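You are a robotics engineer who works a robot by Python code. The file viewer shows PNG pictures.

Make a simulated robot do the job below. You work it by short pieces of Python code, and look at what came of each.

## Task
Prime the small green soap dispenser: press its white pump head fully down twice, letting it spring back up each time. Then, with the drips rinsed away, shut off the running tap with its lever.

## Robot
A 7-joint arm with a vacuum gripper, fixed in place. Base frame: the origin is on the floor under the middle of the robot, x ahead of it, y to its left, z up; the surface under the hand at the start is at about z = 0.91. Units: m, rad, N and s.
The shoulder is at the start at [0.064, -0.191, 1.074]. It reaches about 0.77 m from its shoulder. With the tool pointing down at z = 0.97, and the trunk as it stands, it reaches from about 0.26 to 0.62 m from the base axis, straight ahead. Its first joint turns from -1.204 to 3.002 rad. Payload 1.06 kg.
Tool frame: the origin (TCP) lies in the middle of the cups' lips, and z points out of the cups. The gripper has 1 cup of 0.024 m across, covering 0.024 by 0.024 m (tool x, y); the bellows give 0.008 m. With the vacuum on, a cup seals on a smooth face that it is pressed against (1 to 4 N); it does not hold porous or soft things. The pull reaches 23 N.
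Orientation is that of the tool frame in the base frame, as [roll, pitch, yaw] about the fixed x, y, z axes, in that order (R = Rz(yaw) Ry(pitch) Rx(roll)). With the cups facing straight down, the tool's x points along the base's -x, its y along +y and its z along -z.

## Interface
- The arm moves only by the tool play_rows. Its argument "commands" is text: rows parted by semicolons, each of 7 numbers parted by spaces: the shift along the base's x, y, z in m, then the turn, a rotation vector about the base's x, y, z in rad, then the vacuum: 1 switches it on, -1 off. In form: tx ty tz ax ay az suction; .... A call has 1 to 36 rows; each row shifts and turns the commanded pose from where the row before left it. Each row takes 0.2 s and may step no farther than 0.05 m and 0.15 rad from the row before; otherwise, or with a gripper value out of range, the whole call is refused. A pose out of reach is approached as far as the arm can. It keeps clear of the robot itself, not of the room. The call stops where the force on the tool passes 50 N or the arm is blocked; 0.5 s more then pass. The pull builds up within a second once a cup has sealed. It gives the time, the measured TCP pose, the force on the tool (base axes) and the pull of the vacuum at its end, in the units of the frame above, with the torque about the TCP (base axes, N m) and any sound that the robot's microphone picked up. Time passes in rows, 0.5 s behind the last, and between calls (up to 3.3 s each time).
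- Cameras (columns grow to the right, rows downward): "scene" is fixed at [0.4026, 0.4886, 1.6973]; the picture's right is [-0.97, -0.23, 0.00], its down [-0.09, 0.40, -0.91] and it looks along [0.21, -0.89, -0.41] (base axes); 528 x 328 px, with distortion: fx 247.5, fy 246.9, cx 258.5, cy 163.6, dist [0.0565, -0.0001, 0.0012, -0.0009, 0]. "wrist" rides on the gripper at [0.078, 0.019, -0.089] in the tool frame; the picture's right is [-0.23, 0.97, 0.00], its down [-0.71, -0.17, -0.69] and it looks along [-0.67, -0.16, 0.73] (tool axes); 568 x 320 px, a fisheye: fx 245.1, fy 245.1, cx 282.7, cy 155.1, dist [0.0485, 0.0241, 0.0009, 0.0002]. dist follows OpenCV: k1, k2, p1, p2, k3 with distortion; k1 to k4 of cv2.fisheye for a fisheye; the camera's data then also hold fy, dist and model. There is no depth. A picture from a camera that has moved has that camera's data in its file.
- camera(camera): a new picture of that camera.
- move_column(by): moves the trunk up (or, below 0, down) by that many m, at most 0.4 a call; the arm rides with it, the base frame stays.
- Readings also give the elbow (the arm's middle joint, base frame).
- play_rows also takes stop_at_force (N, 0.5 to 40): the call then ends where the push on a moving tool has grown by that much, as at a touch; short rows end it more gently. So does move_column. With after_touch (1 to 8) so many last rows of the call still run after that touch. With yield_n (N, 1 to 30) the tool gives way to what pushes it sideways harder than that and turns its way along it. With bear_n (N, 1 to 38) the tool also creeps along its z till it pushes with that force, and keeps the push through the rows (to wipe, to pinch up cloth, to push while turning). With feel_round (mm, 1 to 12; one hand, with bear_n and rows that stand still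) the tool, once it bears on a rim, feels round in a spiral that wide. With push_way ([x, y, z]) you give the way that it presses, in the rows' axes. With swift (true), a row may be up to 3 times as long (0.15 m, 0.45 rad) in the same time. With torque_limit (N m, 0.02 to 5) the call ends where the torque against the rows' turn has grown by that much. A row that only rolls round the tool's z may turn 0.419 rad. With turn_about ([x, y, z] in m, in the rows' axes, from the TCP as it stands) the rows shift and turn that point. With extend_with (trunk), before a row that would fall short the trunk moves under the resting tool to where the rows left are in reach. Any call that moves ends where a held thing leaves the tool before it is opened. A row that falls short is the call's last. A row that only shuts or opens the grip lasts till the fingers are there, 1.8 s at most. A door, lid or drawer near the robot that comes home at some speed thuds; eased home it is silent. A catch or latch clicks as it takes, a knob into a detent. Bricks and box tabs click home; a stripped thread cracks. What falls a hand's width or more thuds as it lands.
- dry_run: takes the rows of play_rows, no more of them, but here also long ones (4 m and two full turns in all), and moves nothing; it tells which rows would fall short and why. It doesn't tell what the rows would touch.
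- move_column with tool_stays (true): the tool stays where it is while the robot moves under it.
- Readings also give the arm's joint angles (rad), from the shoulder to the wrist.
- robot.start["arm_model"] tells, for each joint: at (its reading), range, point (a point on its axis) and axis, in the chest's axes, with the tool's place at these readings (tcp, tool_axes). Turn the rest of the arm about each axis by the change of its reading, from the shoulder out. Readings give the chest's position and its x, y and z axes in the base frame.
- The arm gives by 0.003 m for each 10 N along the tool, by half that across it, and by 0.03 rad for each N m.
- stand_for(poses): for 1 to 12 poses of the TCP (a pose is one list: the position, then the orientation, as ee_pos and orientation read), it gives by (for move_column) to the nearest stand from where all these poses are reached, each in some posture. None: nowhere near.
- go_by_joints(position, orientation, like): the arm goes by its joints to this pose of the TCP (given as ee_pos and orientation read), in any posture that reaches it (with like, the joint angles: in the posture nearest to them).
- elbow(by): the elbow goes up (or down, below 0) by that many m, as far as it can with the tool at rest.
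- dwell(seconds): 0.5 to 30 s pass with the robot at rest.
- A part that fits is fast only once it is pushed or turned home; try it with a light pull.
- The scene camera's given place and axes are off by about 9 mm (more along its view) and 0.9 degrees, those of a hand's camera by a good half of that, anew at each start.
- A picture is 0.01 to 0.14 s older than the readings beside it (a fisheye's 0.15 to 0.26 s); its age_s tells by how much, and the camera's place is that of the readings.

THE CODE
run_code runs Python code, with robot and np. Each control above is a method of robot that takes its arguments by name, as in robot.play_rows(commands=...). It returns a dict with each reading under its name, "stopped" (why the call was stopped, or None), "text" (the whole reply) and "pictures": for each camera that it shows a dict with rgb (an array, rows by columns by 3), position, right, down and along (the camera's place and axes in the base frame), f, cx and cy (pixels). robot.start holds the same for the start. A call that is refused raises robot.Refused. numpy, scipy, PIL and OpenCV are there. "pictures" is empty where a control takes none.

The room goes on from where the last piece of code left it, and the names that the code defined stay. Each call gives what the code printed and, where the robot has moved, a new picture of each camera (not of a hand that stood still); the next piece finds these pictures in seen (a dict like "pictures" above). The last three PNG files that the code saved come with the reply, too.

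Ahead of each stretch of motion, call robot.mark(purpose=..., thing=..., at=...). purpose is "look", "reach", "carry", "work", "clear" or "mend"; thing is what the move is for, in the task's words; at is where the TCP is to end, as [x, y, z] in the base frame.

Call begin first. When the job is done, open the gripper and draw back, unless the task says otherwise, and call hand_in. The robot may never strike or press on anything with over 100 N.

Request:
begin()

```text
The code runs in /workdir/runs/start0.
t: 0.0
ee_pos: [0.1964, -0.2756, 1.2644]
orientation: [-3.14, -0.001, 3.141]
force: [-0.2, 0.0, -0.2]
ft_torque: [0.02, -0.01, -0.01]
pull: 0.1
joint angles: [1.004, 2.545, 0.087, 1.71, -0.515, 2.011, -2.976]
elbow: [-0.0331, -0.3602, 1.3048]
trunk travel left (down, up): [-0.369, 0.124]
chest position: [0.0458, 0.0, 1.0832]
chest axes: [[0.8816, 0.0004, -0.472], [-0.0004, 1.0, 0.0], [0.472, 0.0002, 0.8816]]
at 0 s; pictures: scene, wrist
```

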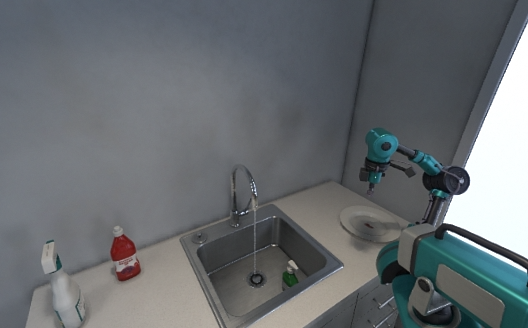

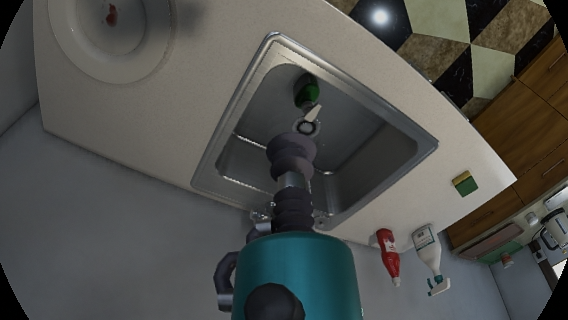

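```python
from PIL import Image
import cv2
print(robot.start.keys())
print(robot.start['text'])
print(robot.start['arm_model'])
for k,p in robot.start['pictures'].items():
    print(k,{a:b for a,b in p.items() if a!='rgb'})
def crop(p,box,s,name):
    im=Image.fromarray(np.asarray(p['rgb']).astype(np.uint8)).crop(box)
    im=im.resize((im.width*s,im.height*s),Image.BICUBIC); im.save(name)
P0=robot.start['pictures']
crop(P0['scene'],(170,150,360,328),6,'a.png')
crop(P0['wrist'],(180,20,450,320),4,'b.png')
```

```text
dict_keys(['stopped', 'text', 't', 'ee_pos', 'orientation', 'force', 'ft_torque', 'pull', 'joint angles', 'elbow', 'trunk travel left (down, up)', 'chest position', 'chest axes', 'pictures', 'arm_model'])
t: 0.0
ee_pos: [0.1964, -0.2756, 1.2644]
orientation: [-3.14, -0.001, 3.141]
force: [-0.2, 0.0, -0.2]
ft_torque: [0.02, -0.01, -0.01]
pull: 0.1
joint angles: [1.004, 2.545, 0.087, 1.71, -0.515, 2.011, -2.976]
elbow: [-0.0331, -0.3602, 1.3048]
trunk travel left (down, up): [-0.369, 0.124]
chest position: [0.0458, 0.0, 1.0832]
chest axes: [[0.8816, 0.0004, -0.472], [-0.0004, 1.0, 0.0], [0.472, 0.0002, 0.8816]]
{'at': [1.00391, 2.54452, 0.08727, 1.71042, -0.5147, 2.00992, -2.97561], 'range': [[-1.15192, 2.96706], [-0.40143, 2.56563], [-2.56563, 2.56563], [0.03491, 2.51327], [-2.86234, 2.86234], [-2.00713, 2.00713], [-3.00197, 3.00197]], 'point': [[0.02, -0.1244, 0.0], [0.02, -0.1914, 0.0], [-0.0431, -0.2423, 0.0402], [-0.1762, -0.3589, 0.1588], [-0.1419, -0.3613, 0.2459], [-0.0396, -0.2744, 0.392], [-0.0136, -0.2744, 0.3436]], 'axis': [[0.0, -1.0, 0.0], [-0.537, 0.0, -0.8436], [-0.6976, -0.5622, 0.4441], [-0.5193, 0.8238, 0.2273], [0.586, 0.1496, 0.7964], [-0.1457, 0.9862, -0.078], [0.4723, 0.0001, -0.8814]], 'slides': [False, False, False, False, False, False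, False], 'tcp': [0.0468, -0.2744, 0.2307], 'tool_axes': [[-0.8814, -0.0002, -0.4723], [-0.0002, 1.0, 0.0], [0.4723, 0.0001, -0.8814]]}
scene {'position': array([0.4026, 0.4886, 1.6973]), 'right': array([-0.9742, -0.2256,  0.    ]), 'down': array([-0.0927,  0.4004, -0.9116]), 'along': array([ 0.2057, -0.8881, -0.411 ]), 'f': 247.5, 'cx': 258.5, 'cy': 163.6, 'fy': 246.9, 'dist': array([ 0.0565, -0.0001,  0.0012, -0.0009,  0.    ]), 'model': 'radial', 'age_s': 0.031}
wrist {'position': array([ 0.119 , -0.256 ,  1.3528]), 'right': array([ 2.346e-01,  9.721e-01, -2.000e-04]), 'down': array([ 0.7073, -0.1706,  0.686 ]), 'along': array([ 0.6668, -0.1611, -0.7276]), 'f': 245.1, 'cx': 282.7, 'cy': 155.1, 'fy': 245.1, 'dist': array([0.0485, 0.0241, 0.0009, 0.0002]), 'model': 'fisheye', 'age_s': 0.24}
at 0 s; pictures: a.png, b.png
```

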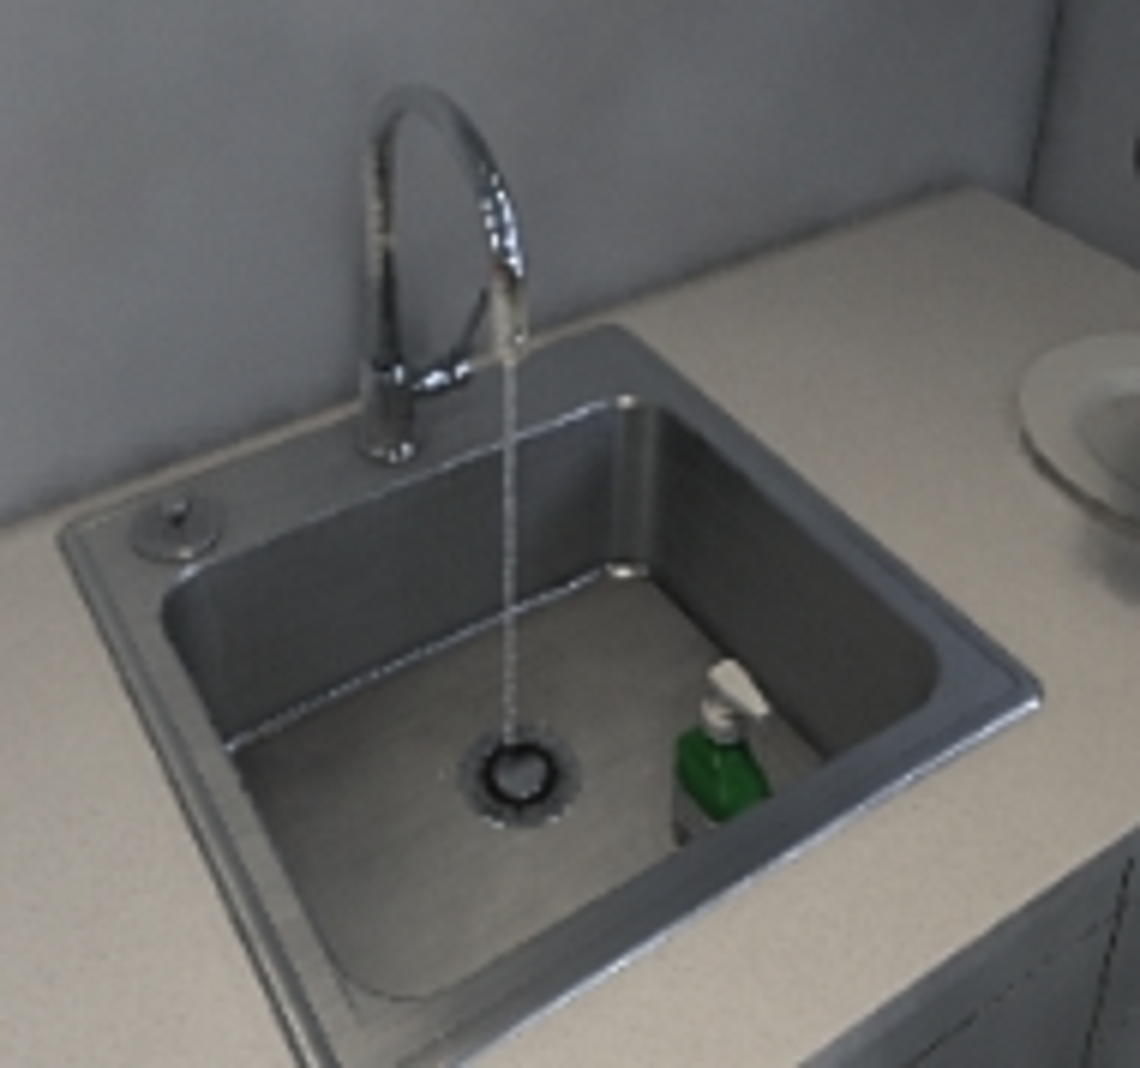

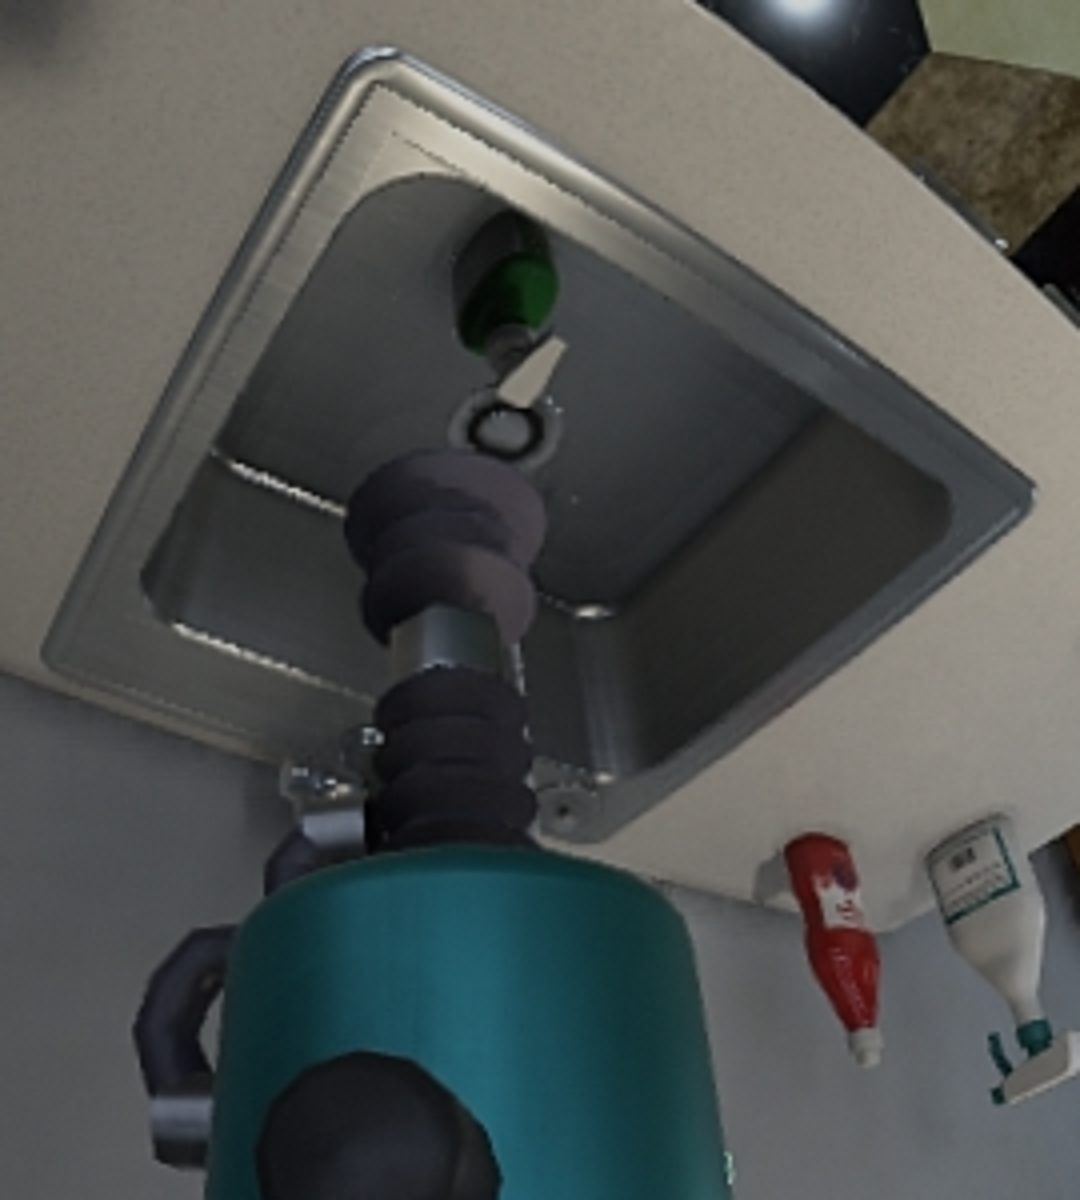

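```python
from scipy.spatial.transform import Rotation as Rot
def Kof(p): return np.array([[p['f'],0,p['cx']],[0,p['fy'],p['cy']],[0,0,1.]])
def Rof(p): return np.array([p['right'],p['down'],p['along']]).T
def ray(p,uv):
    pt=np.array(uv,float).reshape(1,1,2)
    if p['model']=='fisheye': n=cv2.fisheye.undistortPoints(pt,Kof(p),np.array(p['dist'],float))
    else: n=cv2.undistortPoints(pt,Kof(p),np.array(p['dist'],float))
    d=Rof(p)@np.array([*n.ravel(),1.]); return np.array(p['position']),d/np.linalg.norm(d)
def proj(p,X):
    X=np.atleast_2d(X); c=((X-p['position'])@Rof(p)).reshape(-1,1,3)
    if p['model']=='fisheye': u,_=cv2.fisheye.projectPoints(c,np.zeros(3),np.zeros(3),Kof(p),np.array(p['dist'],float))
    else: u,_=cv2.projectPoints(c,np.zeros(3),np.zeros(3),Kof(p),np.array(p['dist'],float))
    return u.reshape(-1,2)
def tri(obs):
    A=np.zeros((3,3));b=np.zeros(3);rs=[ray(p,uv) for p,uv in obs]
    for o,d in rs:
        M=np.eye(3)-np.outer(d,d);A+=M;b+=M@o
    X=np.linalg.solve(A,b)
    return X.round(4),[round(float(np.linalg.norm(np.cross(X-o,d))),4) for o,d in rs]
def onz(p,uv,z):
    o,d=ray(p,uv); return (o+d*(z-o[2])/d[2]).round(4)
from PIL import ImageDraw
def zoom(p,box,s,name,pts=None,gain=1.0,step=10):
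    a=np.clip(np.asarray(p['rgb']).astype(float)*gain,0,255).astype(np.uint8)
    im=Image.fromarray(a).crop(box); im=im.resize((im.width*s,im.height*s),Image.BICUBIC)
    d=ImageDraw.Draw(im)
    for x in range((box[0]//step+1)*step,box[2],step):
        X=(x-box[0]+.5)*s; d.line([X,0,X,8],fill='yellow'); d.text((X+2,8),str(x),fill='yellow')
    for y in range((box[1]//step+1)*step,box[3],step):
        Y=(y-box[1]+.5)*s; d.line([0,Y,8,Y],fill='yellow'); d.text((10,Y-4),str(y),fill='yellow')
    if pts is not None:
        for u in proj(p,np.array(pts)):
            X=(u[0]-box[0]+.5)*s;Y=(u[1]-box[1]+.5)*s; d.ellipse([X-3,Y-3,X+3,Y+3],outline='red')
    im.save(name)
zoom(P0['scene'],(270,250,320,300),18,'a.png',gain=1.4)
zoom(P0['wrist'],(280,70,340,140),14,'b.png',gain=1.5)
zoom(P0['scene'],(215,158,275,235),14,'c.png',gain=1.5)
```

```text
at 0 s; pictures: a.png, b.png, c.png
```

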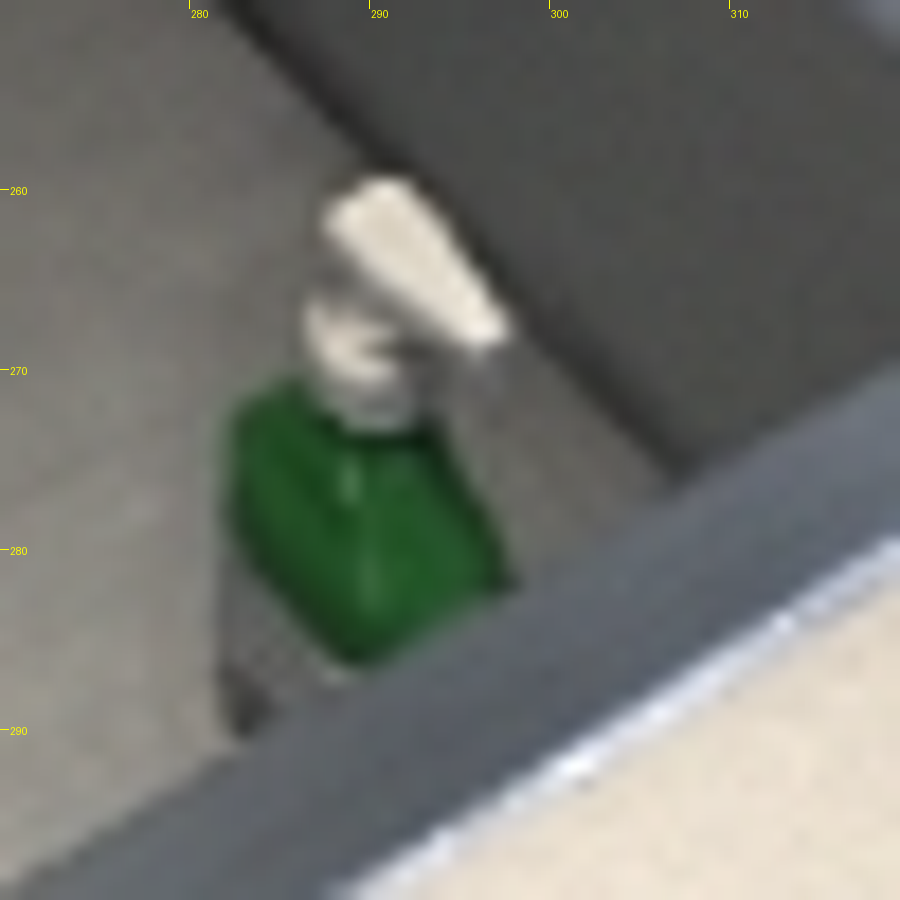

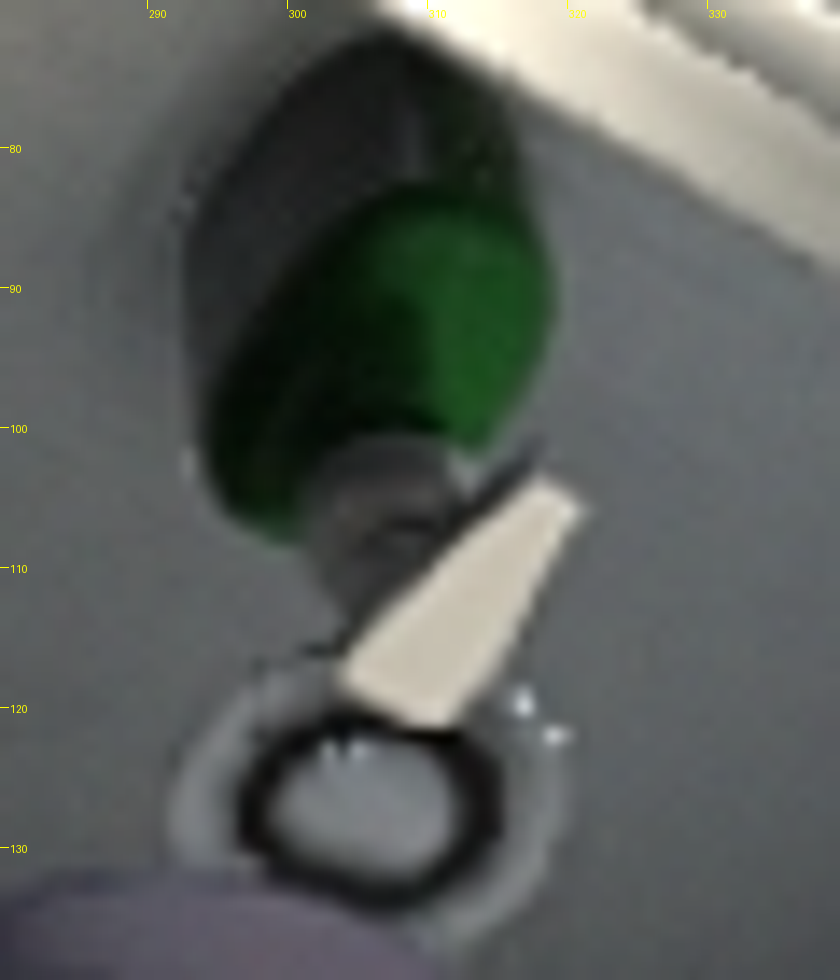

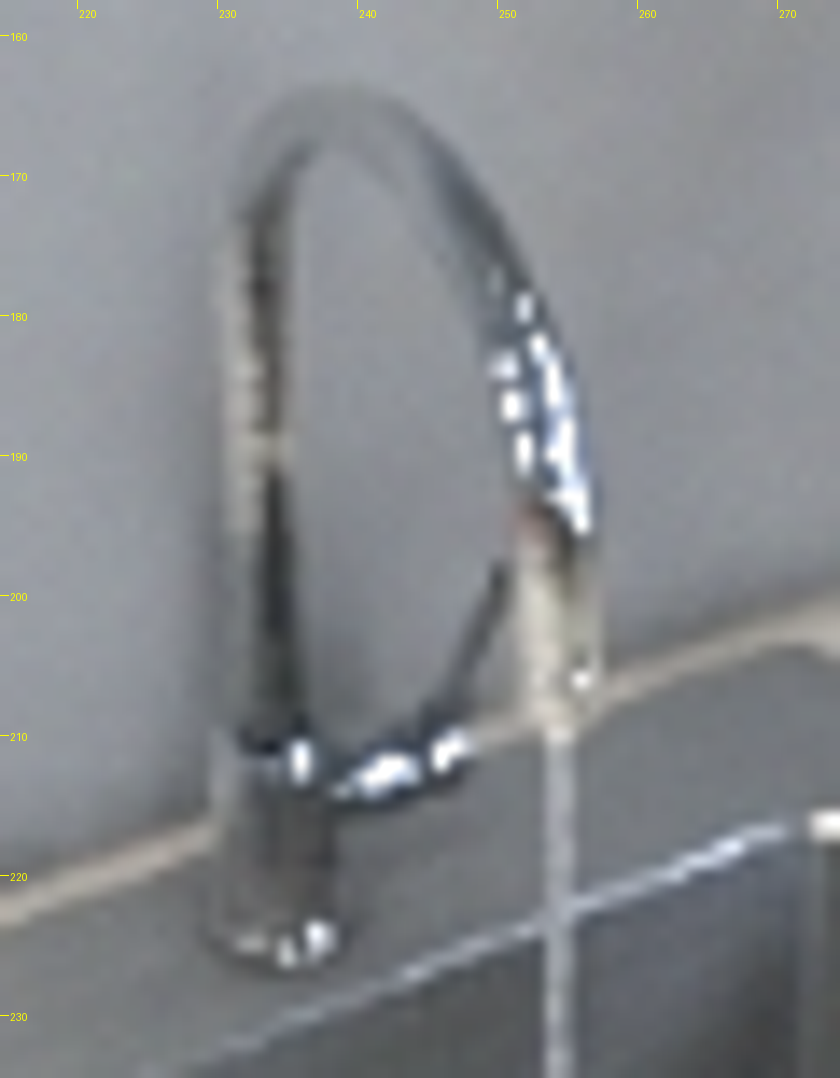

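```python
S=P0['scene'];W=P0['wrist']
print('head back',tri([(S,(289.5,260.3)),(W,(307.3,119.7))]))
print('head tip',tri([(S,(296.6,268.2)),(W,(319.7,104.7))]))
print('collar',tri([(S,(289.7,268.3)),(W,(306.6,108.5))]))
print('drain',tri([(S,(256.3,278.5)),(W,(306,127))]))
print('corner near',tri([(S,(343,265.5)),(W,(274.5,31.5))]))
print('corner back r',tri([(S,(272,203.5)),(W,(191,186))]))
print('corner back l',tri([(S,(180,238.5)),(W,(327,229))]))
print('plug',tri([(S,(199.3,235)),(W,(321,223))]))
for n,uv in dict(base=(234.3,223),near=(343,265.5),br=(272,203.5),bl=(180,238.5),wall1=(100,262),wall2=(330,181),front=(350,293),front2=(300,328)).items(): print(n,onz(S,uv,0.91))
zoom(W,(230,180,300,250),14,'a.png',gain=1.6)
zoom(S,(340,110,480,250),7,'b.png',gain=1.2)
```

```text
head back (array([ 0.4443, -0.2819,  0.9119]), [0.0114, 0.0114])
head tip (array([ 0.4121, -0.2491,  0.9117]), [0.0117, 0.0117])
collar (array([ 0.4409, -0.2797,  0.8718]), [0.0116, 0.0116])
drain (array([ 0.5871, -0.2991,  0.7515]), [0.0138, 0.0138])
corner near (array([ 0.2359, -0.3011,  0.9211]), [0.01, 0.01])
corner back r (array([ 0.5871, -0.6533,  0.9209]), [0.0126, 0.0126])
corner back l (array([ 0.9416, -0.2913,  0.9142]), [0.0146, 0.0146])
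plug (array([ 0.8528, -0.306 ,  0.9373]), [0.015, 0.015])
base [ 0.7508 -0.4752  0.91  ]
near [ 0.2418 -0.3193  0.91  ]
br [ 0.5969 -0.6907  0.91  ]
bl [ 0.9586 -0.3141  0.91  ]
wall1 [ 1.2018 -0.1246  0.91  ]
wall2 [ 0.2683 -1.0449  0.91  ]
front [ 0.2284 -0.1974  0.91  ]
front2 [ 0.3917 -0.0344  0.91  ]
at 0 s; pictures: a.png, b.png
```

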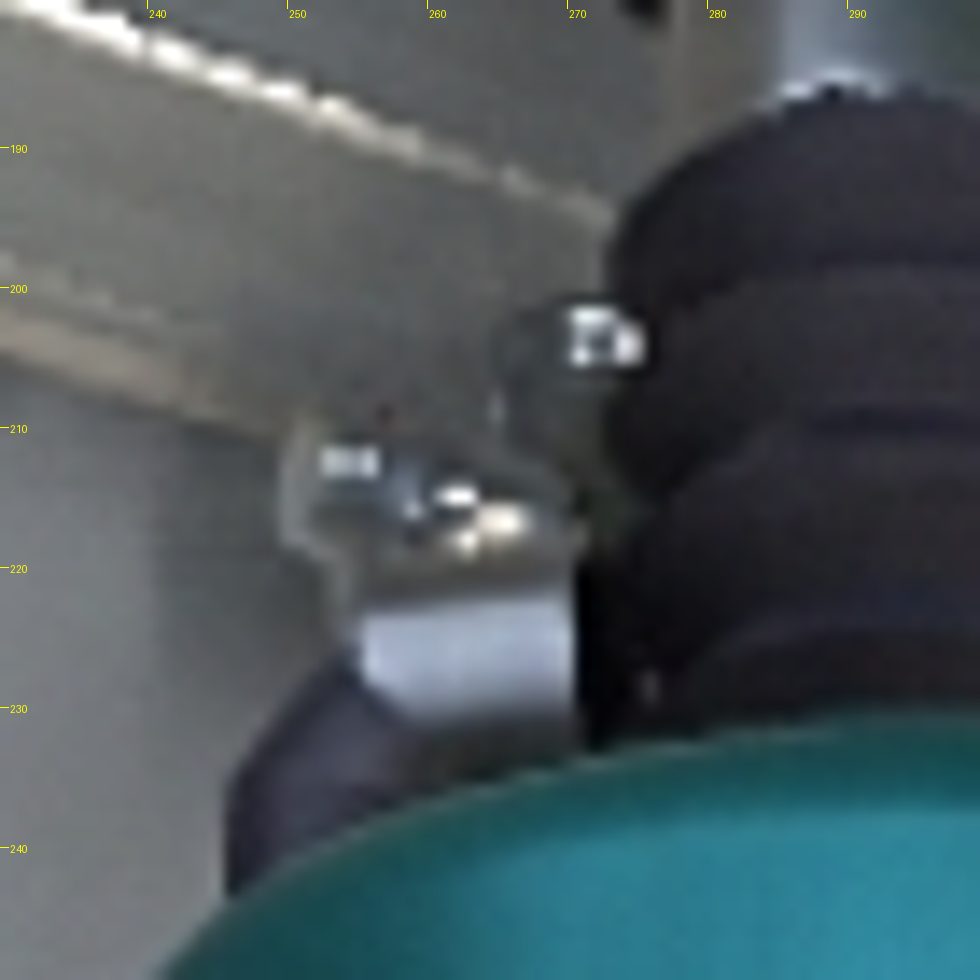

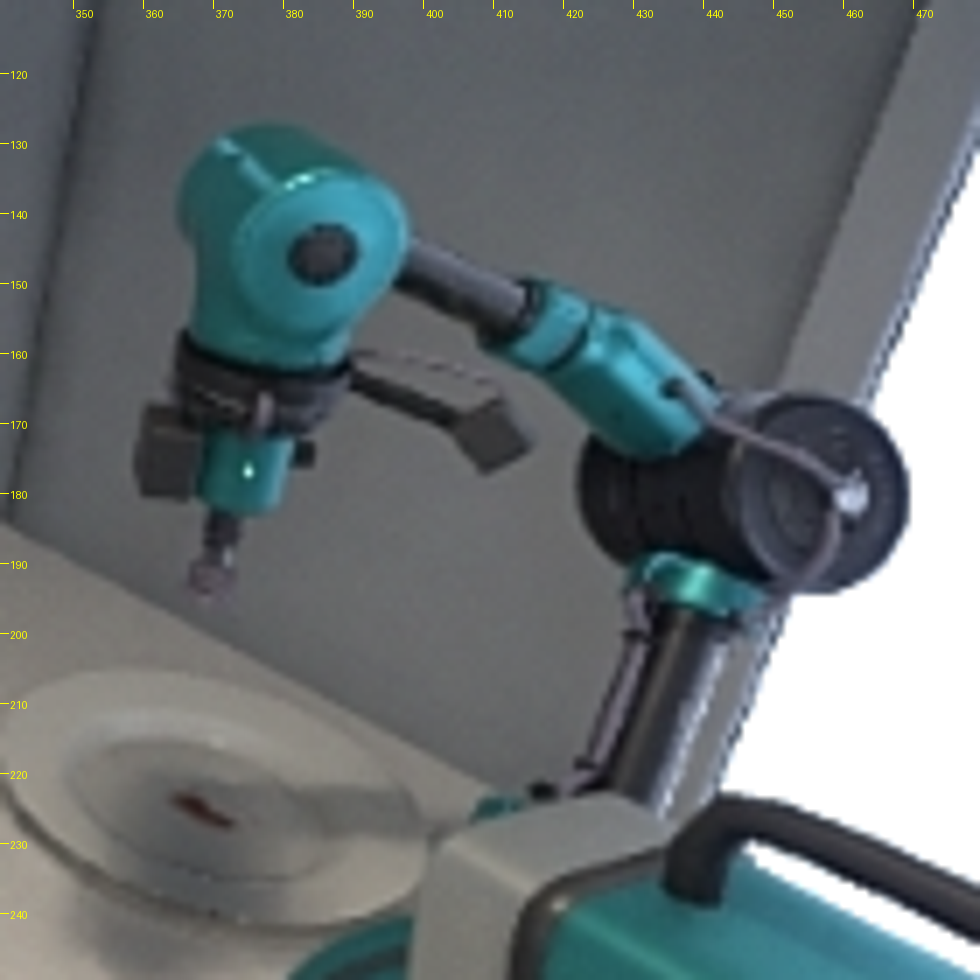

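```python
tcp=np.array(robot.start['ee_pos'])
print(proj(S,tcp),proj(W,tcp))
ang=np.linspace(0,2*np.pi,16,endpoint=False)
ring=tcp+0.012*np.c_[np.cos(ang),np.sin(ang),0*ang]
zoom(W,(250,115,330,195),12,'a.png',pts=ring,gain=1.6)
zoom(S,(355,170,390,205),24,'b.png',pts=ring,gain=1.4)
def fmt(rows): return '; '.join(' '.join(f'{v:.5f}' for v in r[:6])+f' {int(r[6])}' for r in rows)
def line(d,rv=(0,0,0),n=None,step=0.035,astep=0.11,vac=-1):
    d=np.array(d,float);rv=np.array(rv,float)
    if n is None: n=max(1,int(np.ceil(max(np.linalg.norm(d)/step,np.linalg.norm(rv)/astep))))
    return [[*(d/n),*(rv/n),vac] for _ in range(n)]
print(robot.dry_run(commands=fmt(line([0.20,0,-0.16])+line([0.04,0,-0.1])+line([0,0,-0.12])))['text'])
print(robot.stand_for(poses=[[0.44,-0.28,0.88,np.pi,0,np.pi]]))
```

```text
[[373.32252341 196.74905272]] [[280.8943641  149.84504474]]
every row is in reach
{'stopped': None, 'text': 'by: 0.0', 'by': 0.0, 'pictures': {}}
at 0 s; pictures: scene, wrist, a.png, b.png
```

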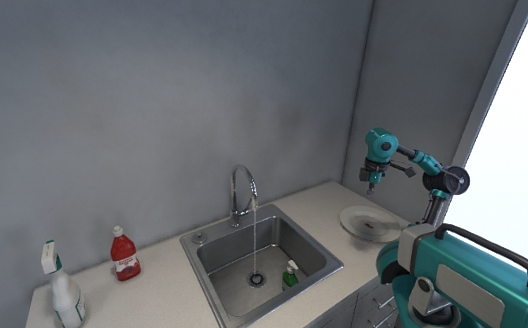

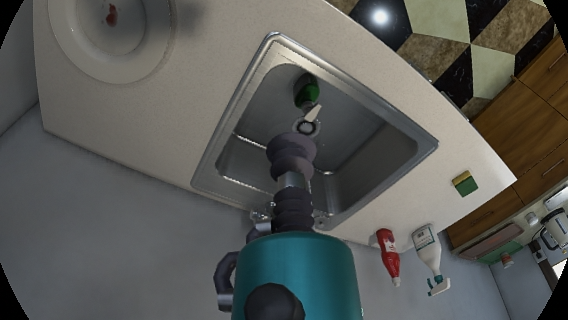

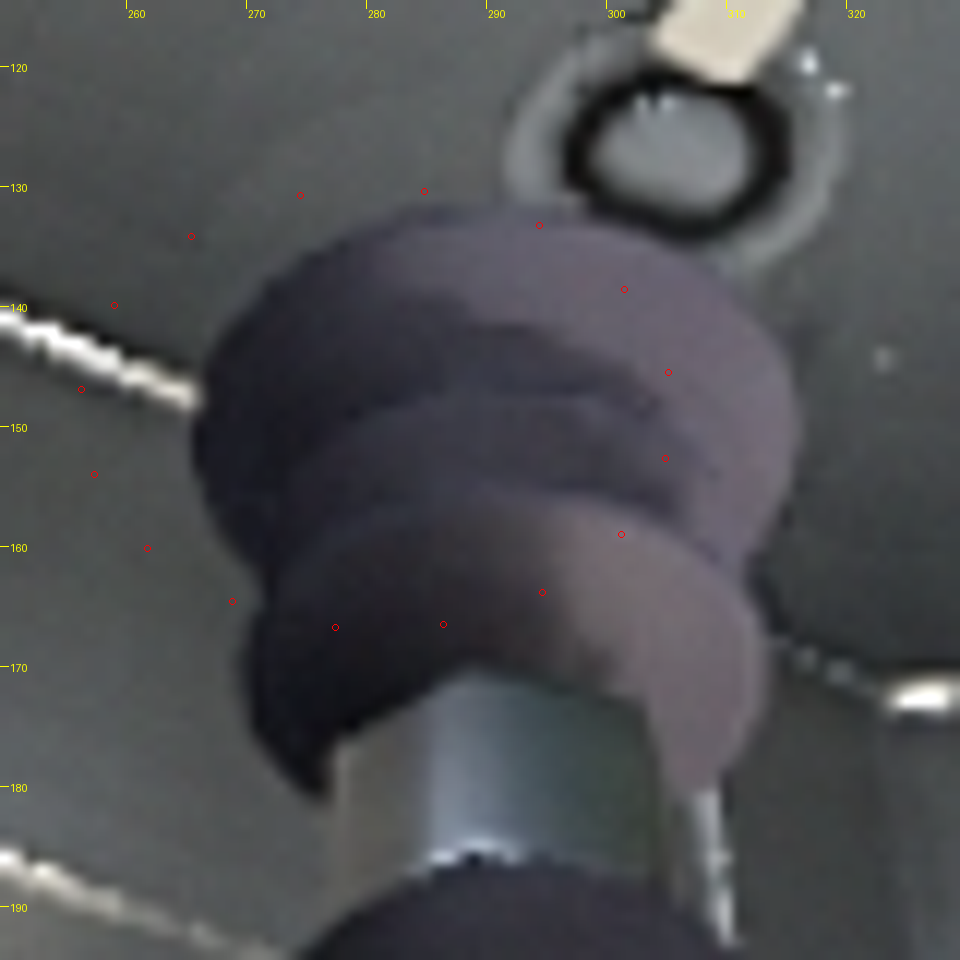

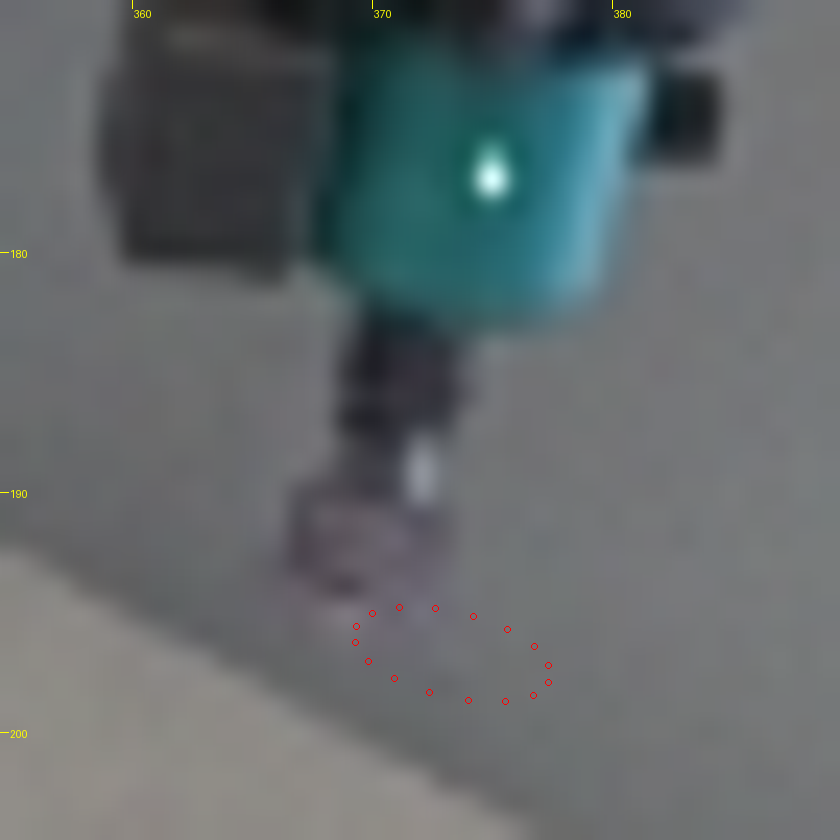

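```python
def Rt(r): return Rot.from_euler('xyz',r['orientation']).as_matrix()
def ease(d,rv=(0,0,0),step=0.04,astep=0.12,vac=-1):
    d=np.array(d,float);rv=np.array(rv,float)
    n=2
    while True:
        w=np.sin(np.pi*(np.arange(n)+.5)/n)**0.7; w/=w.sum()
        if w.max()*np.linalg.norm(d)<=step and w.max()*np.linalg.norm(rv)<=astep: break
        n+=1
    return [[*(d*k),*(rv*k),vac] for k in w]
views=[dict(r=robot.start,S=S,W=W)]
def snap(r):
    v=dict(r=r,S=robot.camera(camera='scene')['pictures']['scene'],W=robot.camera(camera='wrist')['pictures']['wrist']); views.append(v); return v
tgt=np.array([0.385,-0.275,1.06])
robot.mark(purpose='reach',thing='white pump head of the green soap dispenser',at=tgt.tolist())
r=robot.play_rows(commands=fmt(ease(tgt-tcp)))
print(r['text'])
v=snap(r)
zoom(v['W'],(150,20,430,300),4,'a.png',gain=1.4,step=20)
```

```text
t: 2.5
ee_pos: [0.3855, -0.2734, 1.0597]
orientation: [-3.14, -0.001, -3.14]
force: [0.1, -0.6, -0.3]
ft_torque: [0.01, -0.03, 0.0]
pull: 0.0
joint angles: [0.229, 2.276, 0.344, 1.789, -0.904, 1.438, -2.751]
elbow: [0.1435, -0.414, 1.2605]
joints allow a turn about the tool's z of: [5.934, -0.349]
trunk travel left (down, up): [-0.369, 0.124]
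chest position: [0.0459, -0.0001, 1.083]
chest axes: [[0.8814, 0.0001, -0.4723], [0.0, 1.0, 0.0001], [0.4723, -0.0001, 0.8814]]
at 2 s; pictures: scene, wrist, a.png
```

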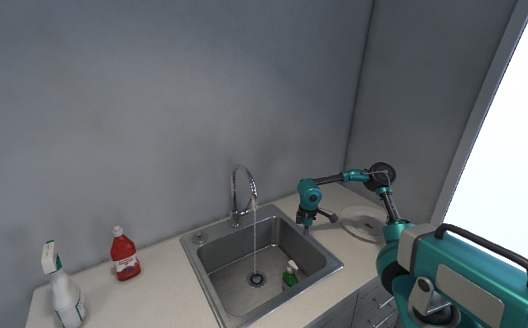

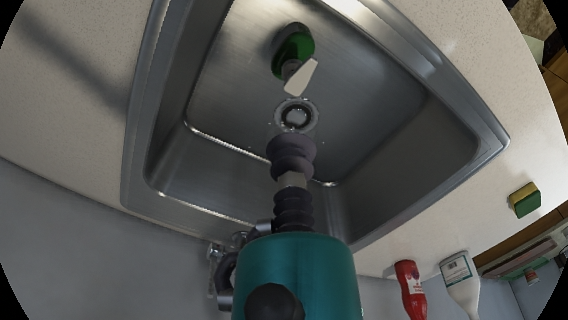

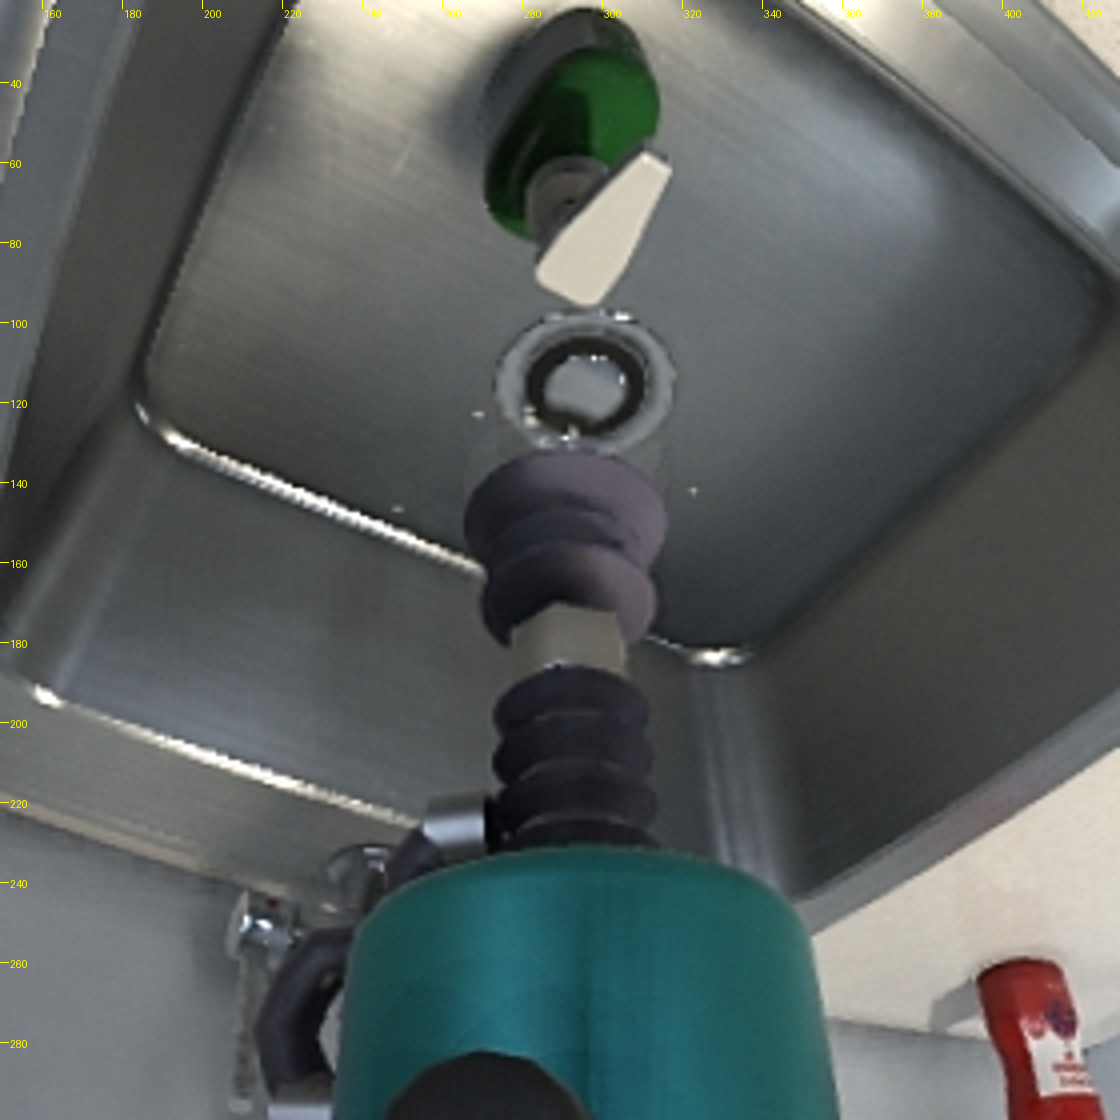

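```python
W1=views[1]['W'];S1=views[1]['S']
zoom(W1,(260,15,330,135),9,'a.png',gain=1.3)
zoom(W1,(190,225,260,310),12,'b.png',gain=1.6)
zoom(S1,(290,200,330,245),20,'c.png',gain=1.4,pts=[r['ee_pos']])
```

```text
at 2 s; pictures: a.png, b.png, c.png
```

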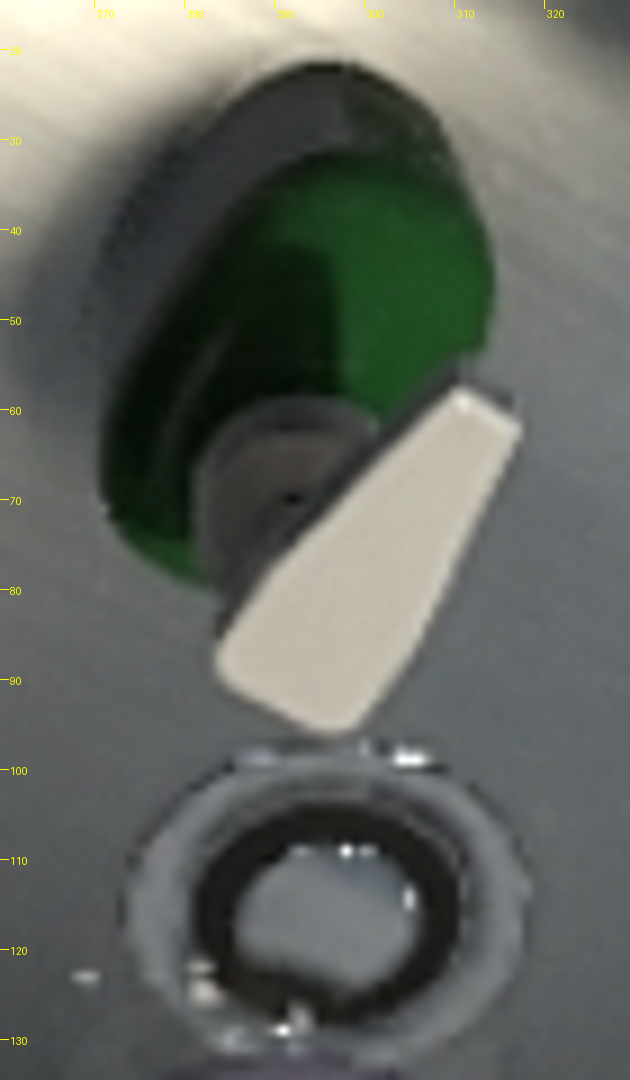

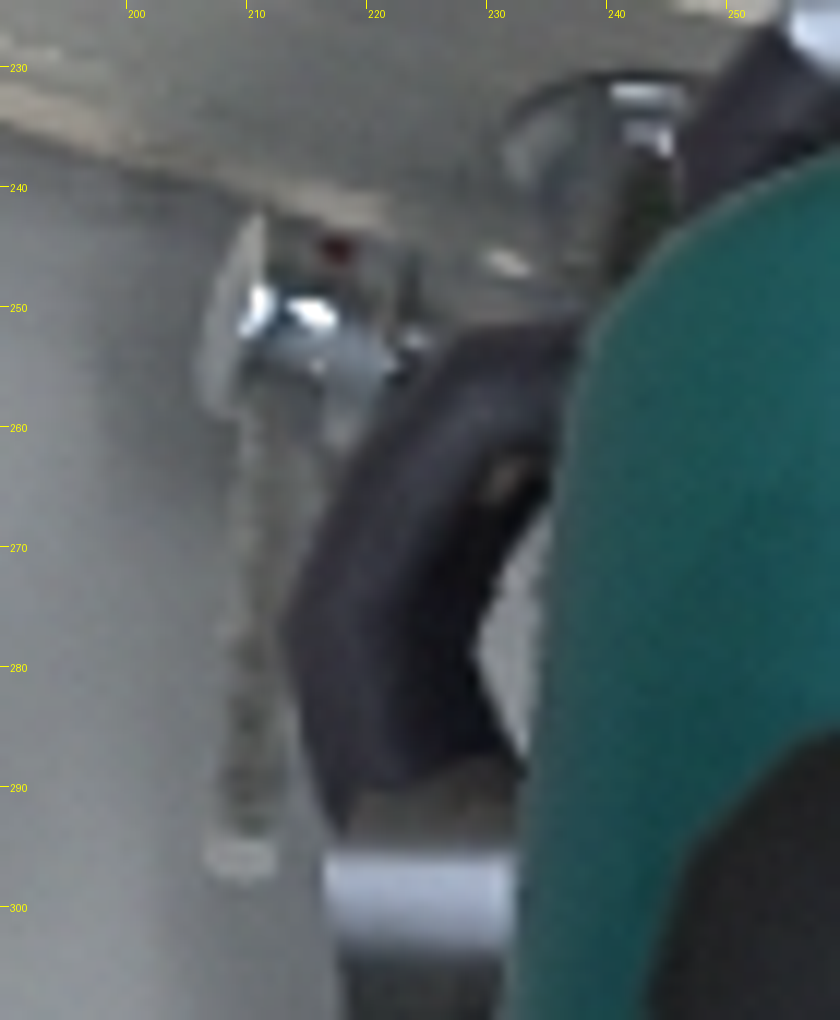

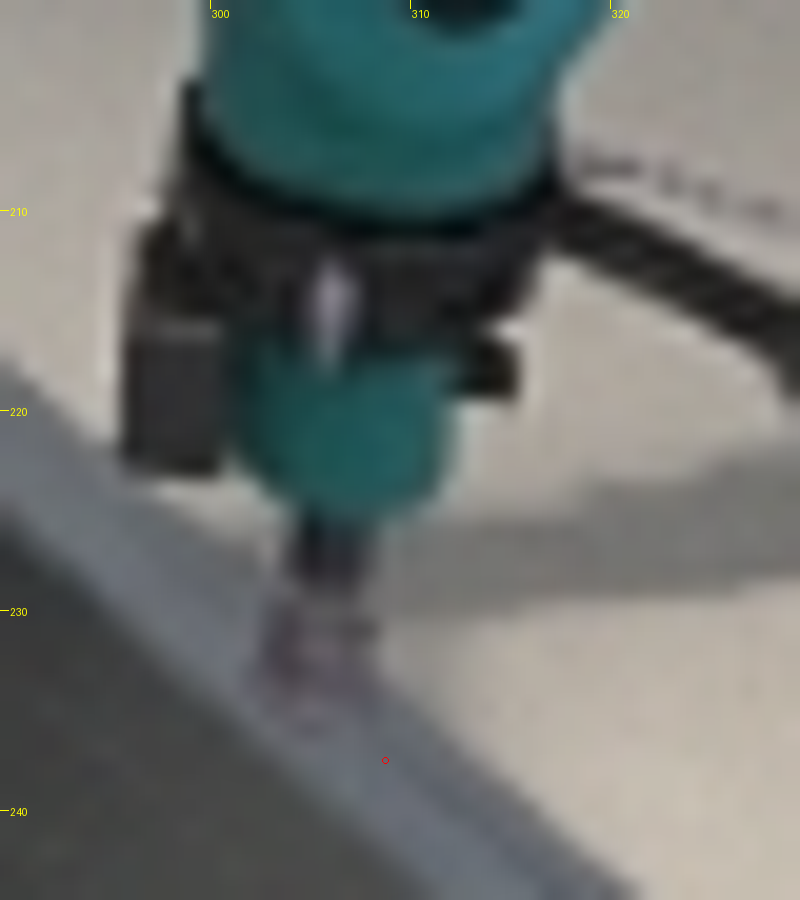

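```python
def multi(items,name,half=14,s=12,gain=1.4):
    ims=[]
    for p,(u,vv) in items:
        box=(int(u-half),int(vv-half),int(u+half),int(vv+half)); zoom(p,box,s,'/tmp/t.png',gain=gain,step=5); ims.append(Image.open('/tmp/t.png').copy())
    w=ims[0].width; cols=3; rows=(len(ims)+cols-1)//cols
    out=Image.new('RGB',(cols*(w+4),rows*(w+4)))
    for i,im in enumerate(ims): out.paste(im,((i%cols)*(w+4),(i//cols)*(w+4)))
    out.save(name)
multi([(S,(272,205)),(W,(193,186)),(W1,(124,204)),(S,(341,265)),(W,(275,34)),(W,(436,143)),(W1,(507,140)),(W,(465,183)),(W1,(524,200))],'a.png')
multi([(S,(118,232)),(W,(397,281)),(S,(126,270)),(W,(386,240)),(W1,(408,275)),(S,(369,225)),(W,(111,14))],'b.png')
import os; os.remove('/tmp/t.png')
```

```text
at 2 s; pictures: a.png, b.png
```

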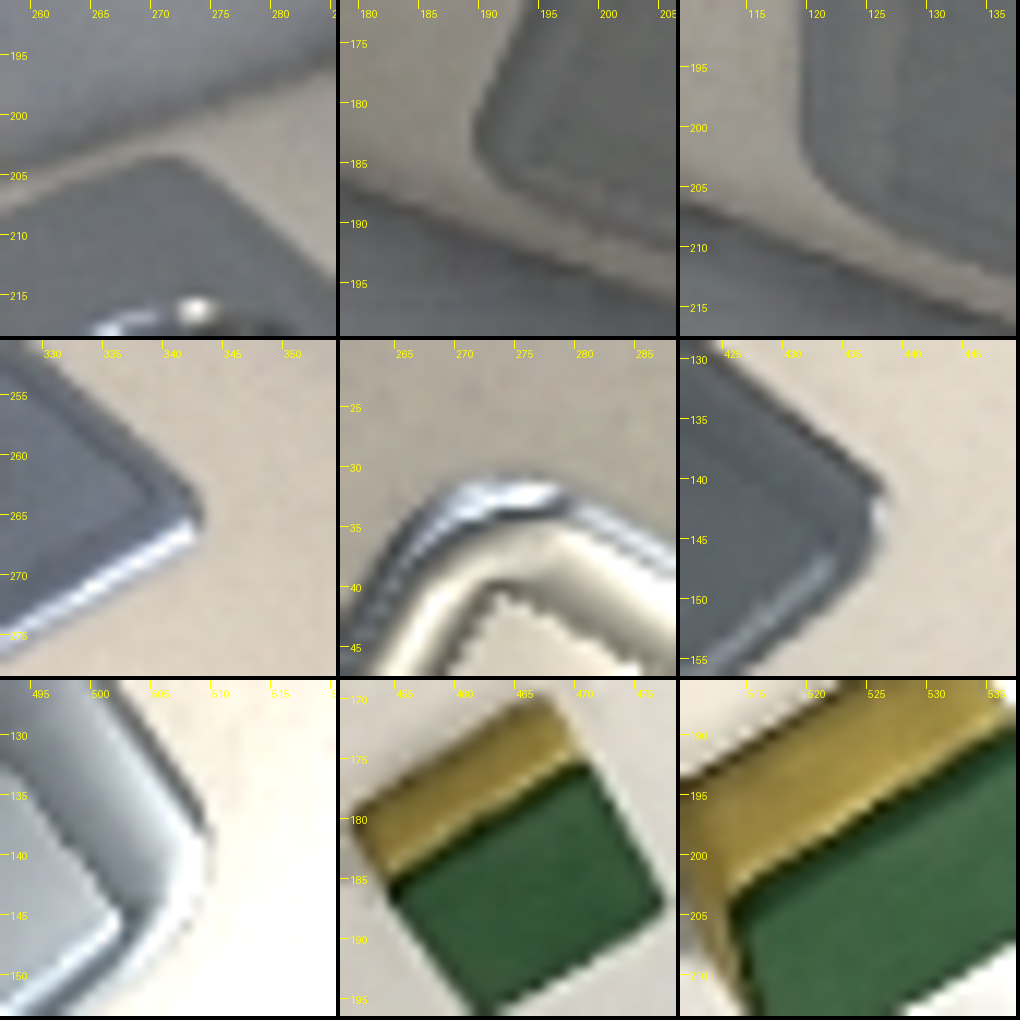

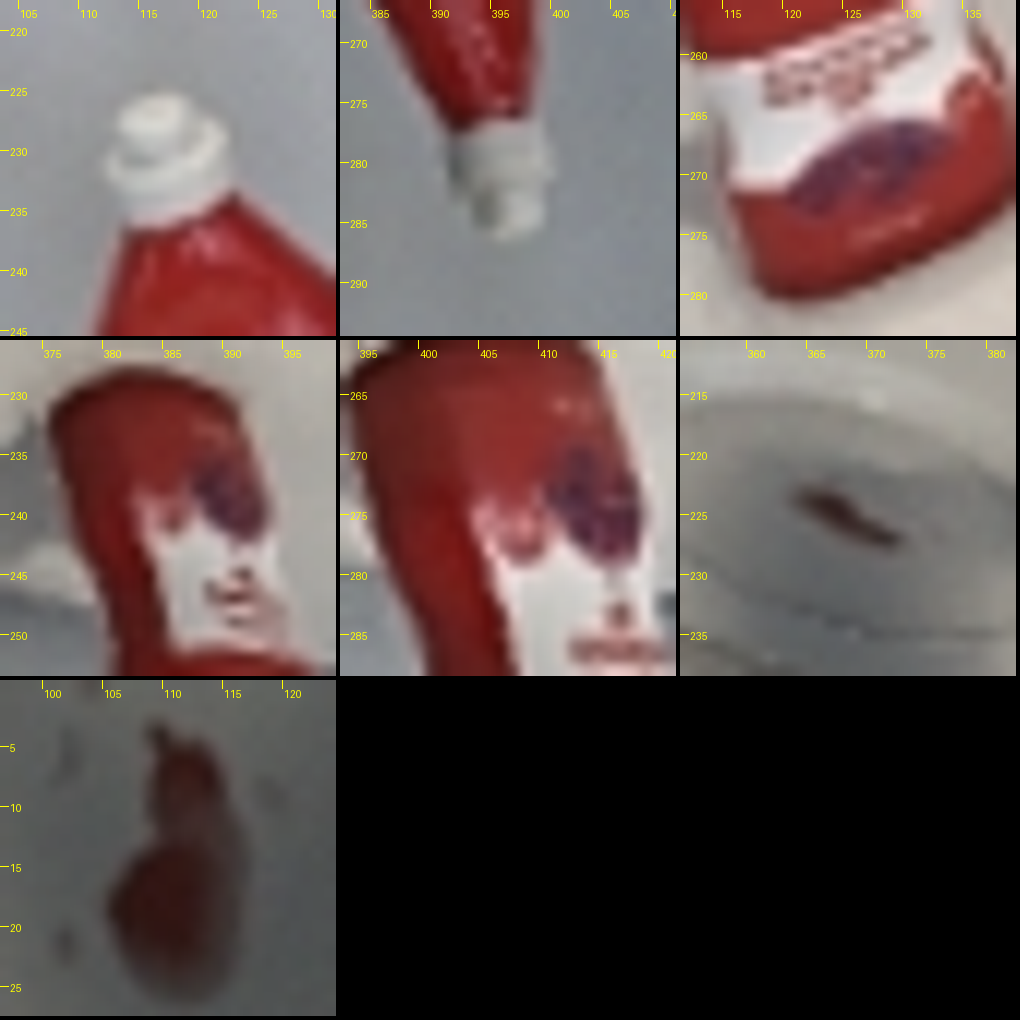

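```python
from scipy.optimize import least_squares
obs={
'hback':{'S':(289.5,260.3),0:(307.3,119.7),1:(290.2,93.3)},
'htip':{'S':(296.6,268.2),0:(319.7,104.7),1:(314.2,60)},
'collar':{'S':(289.9,267.8),0:(306.8,108.7),1:(292,72.5)},
'drain':{'S':(256.3,278.7),0:(306,127.2),1:(295.7,116)},
'ltip':{'S':(250.4,197.3),1:(209.5,296)},
'reddot':{0:(257,209),1:(217.3,245.2)},
'br':{'S':(271.5,203.4),0:(190.8,185.3),1:(121.5,205.3)},
'near':{'S':(339.3,264),0:(273.8,39.3)},
'fl':{0:(434,146),1:(503,145.7)},
'sp':{0:(454.7,186),1:(513.5,204.5)},
'cap':{'S':(116.3,227),0:(396.3,285.3)},
'blob':{'S':(127.3,269),0:(390.8,238.7),1:(414.6,274.3)},
'stain':{'S':(368.2,225),0:(111.5,15.7)},
}
tcpS={0:(369.2,194.3),1:(305,234.5)}
def adjS(p,x):
    q=dict(p);R=Rof(p)@Rot.from_rotvec(x[3:6]).as_matrix();q['position']=p['position']+x[:3];q['right'],q['down'],q['along']=R.T;return q
def adjW(p,x):
    q=dict(p);R0=Rof(p);R=R0@Rot.from_rotvec(x[3:6]).as_matrix();q['position']=p['position']+R0@x[:3];q['right'],q['down'],q['along']=R.T;return q
def cam(k,x): return adjS(S,x[:6]) if k=='S' else adjW(views[k]['W'],x[6:12])
def fit(extra=None,verbose=True):
    names=list(obs); x0=np.zeros(12)
    X0=[tri([(cam(k,x0),uv) for k,uv in obs[n].items()])[0] for n in names]
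    def res(x):
        out=[x[:3]/0.007,x[3:6]/0.011,x[6:9]/0.004,x[9:12]/0.006]
        cams={k:cam(k,x) for k in ['S',*range(len(views))]}
        for i,n in enumerate(names):
            for k,uv in obs[n].items(): out.append((proj(cams[k],x[12+3*i:15+3*i])[0]-uv)/0.6)
        for k,uv in tcpS.items(): out.append((proj(cams['S'],np.array(views[k]['r']['ee_pos']))[0]-uv)/0.7)
        a=np.linspace(0,2*np.pi,90); rg=np.array(views[0]['r']['ee_pos'])+0.012*np.c_[np.cos(a),np.sin(a),0*a]
        u=proj(cams[0],rg); out.append(np.array([(u[:,0].min()+u[:,0].max())/2-290.8,(u[:,1].min()-131.7)/2,(u[:,0].max()-u[:,0].min()-50.6)/2])/0.6)
        if extra: out.append(extra({n:x[12+3*i:15+3*i] for i,n in enumerate(names)}))
        return np.concatenate(out)
    s=least_squares(res,np.r_[x0,np.ravel(X0)],loss='soft_l1',x_scale=0.01)
    C=np.linalg.inv(s.jac.T@s.jac); sd=np.sqrt(np.diag(C))
    pts={n:s.x[12+3*i:15+3*i] for i,n in enumerate(names)}
    if verbose:
        print('cost',s.cost,s.x[:12].round(4))
        for i,n in enumerate(names): print(n,pts[n].round(4),sd[12+3*i:15+3*i].round(4),[(proj(cam(k,s.x),pts[n])[0]-uv).round(1).tolist() for k,uv in obs[n].items()])
    return s.x[:12],pts
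xc,pts=fit()
```

```text
cost 8.489145941473625 [-0.0094  0.0007  0.0008 -0.0122  0.0001 -0.0077 -0.0042 -0.0013 -0.001
 -0.0066 -0.0052  0.0023]
hback [ 0.4393 -0.2841  0.905 ] [0.0026 0.0011 0.0042] [[-0.3, -0.1], [-0.1, 0.4], [0.1, -0.3]]
htip [ 0.4064 -0.251   0.9041] [0.002  0.001  0.0038] [[-0.1, 0.1], [-0.2, 0.3], [0.1, -0.1]]
collar [ 0.4322 -0.2797  0.8681] [0.0026 0.0012 0.0047] [[0.4, 0.2], [0.5, -0.5], [-0.2, 0.4]]
drain [ 0.5828 -0.3016  0.7414] [0.0038 0.0019 0.0055] [[-0.1, -0.2], [-0.1, -0.1], [0.1, -0.1]]
ltip [ 0.6512 -0.4597  1.0581] [0.0048 0.0033 0.0029] [[-0.2, 1.5], [-0.1, 0.1]]
reddot [ 0.6789 -0.4761  0.9547] [0.0088 0.005  0.0054] [[0.2, 0.2], [-0.1, -0.1]]
br [ 0.582  -0.6575  0.912 ] [0.0042 0.0051 0.0043] [[0.1, 0.2], [-0.0, 0.3], [-0.0, -0.1]]
near [ 0.2427 -0.3085  0.9109] [0.0021 0.0019 0.0045] [[-0.1, -0.1], [0.0, -0.1]]
fl [0.5874 0.0386 0.9127] [0.0054 0.0051 0.0048] [[-0.0, -0.0], [0.0, 0.0]]
sp [0.7724 0.1471 0.9304] [0.0085 0.007  0.005 ] [[0.0, -0.1], [-0.0, 0.0]]
cap [ 1.0219 -0.0763  1.1325] [0.0065 0.0038 0.0039] [[-0.0, -0.2], [0.1, -0.2]]
blob [ 1.0056 -0.0595  0.9576] [0.0059 0.0031 0.0038] [[0.0, 0.2], [-0.3, 0.1], [0.1, 0.0]]
stain [ 0.0956 -0.5805  0.922 ] [0.0029 0.0086 0.0101] [[-0.2, -0.2], [0.0, -0.1]]
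at 2 s; pictures: none, as the robot has not moved
```

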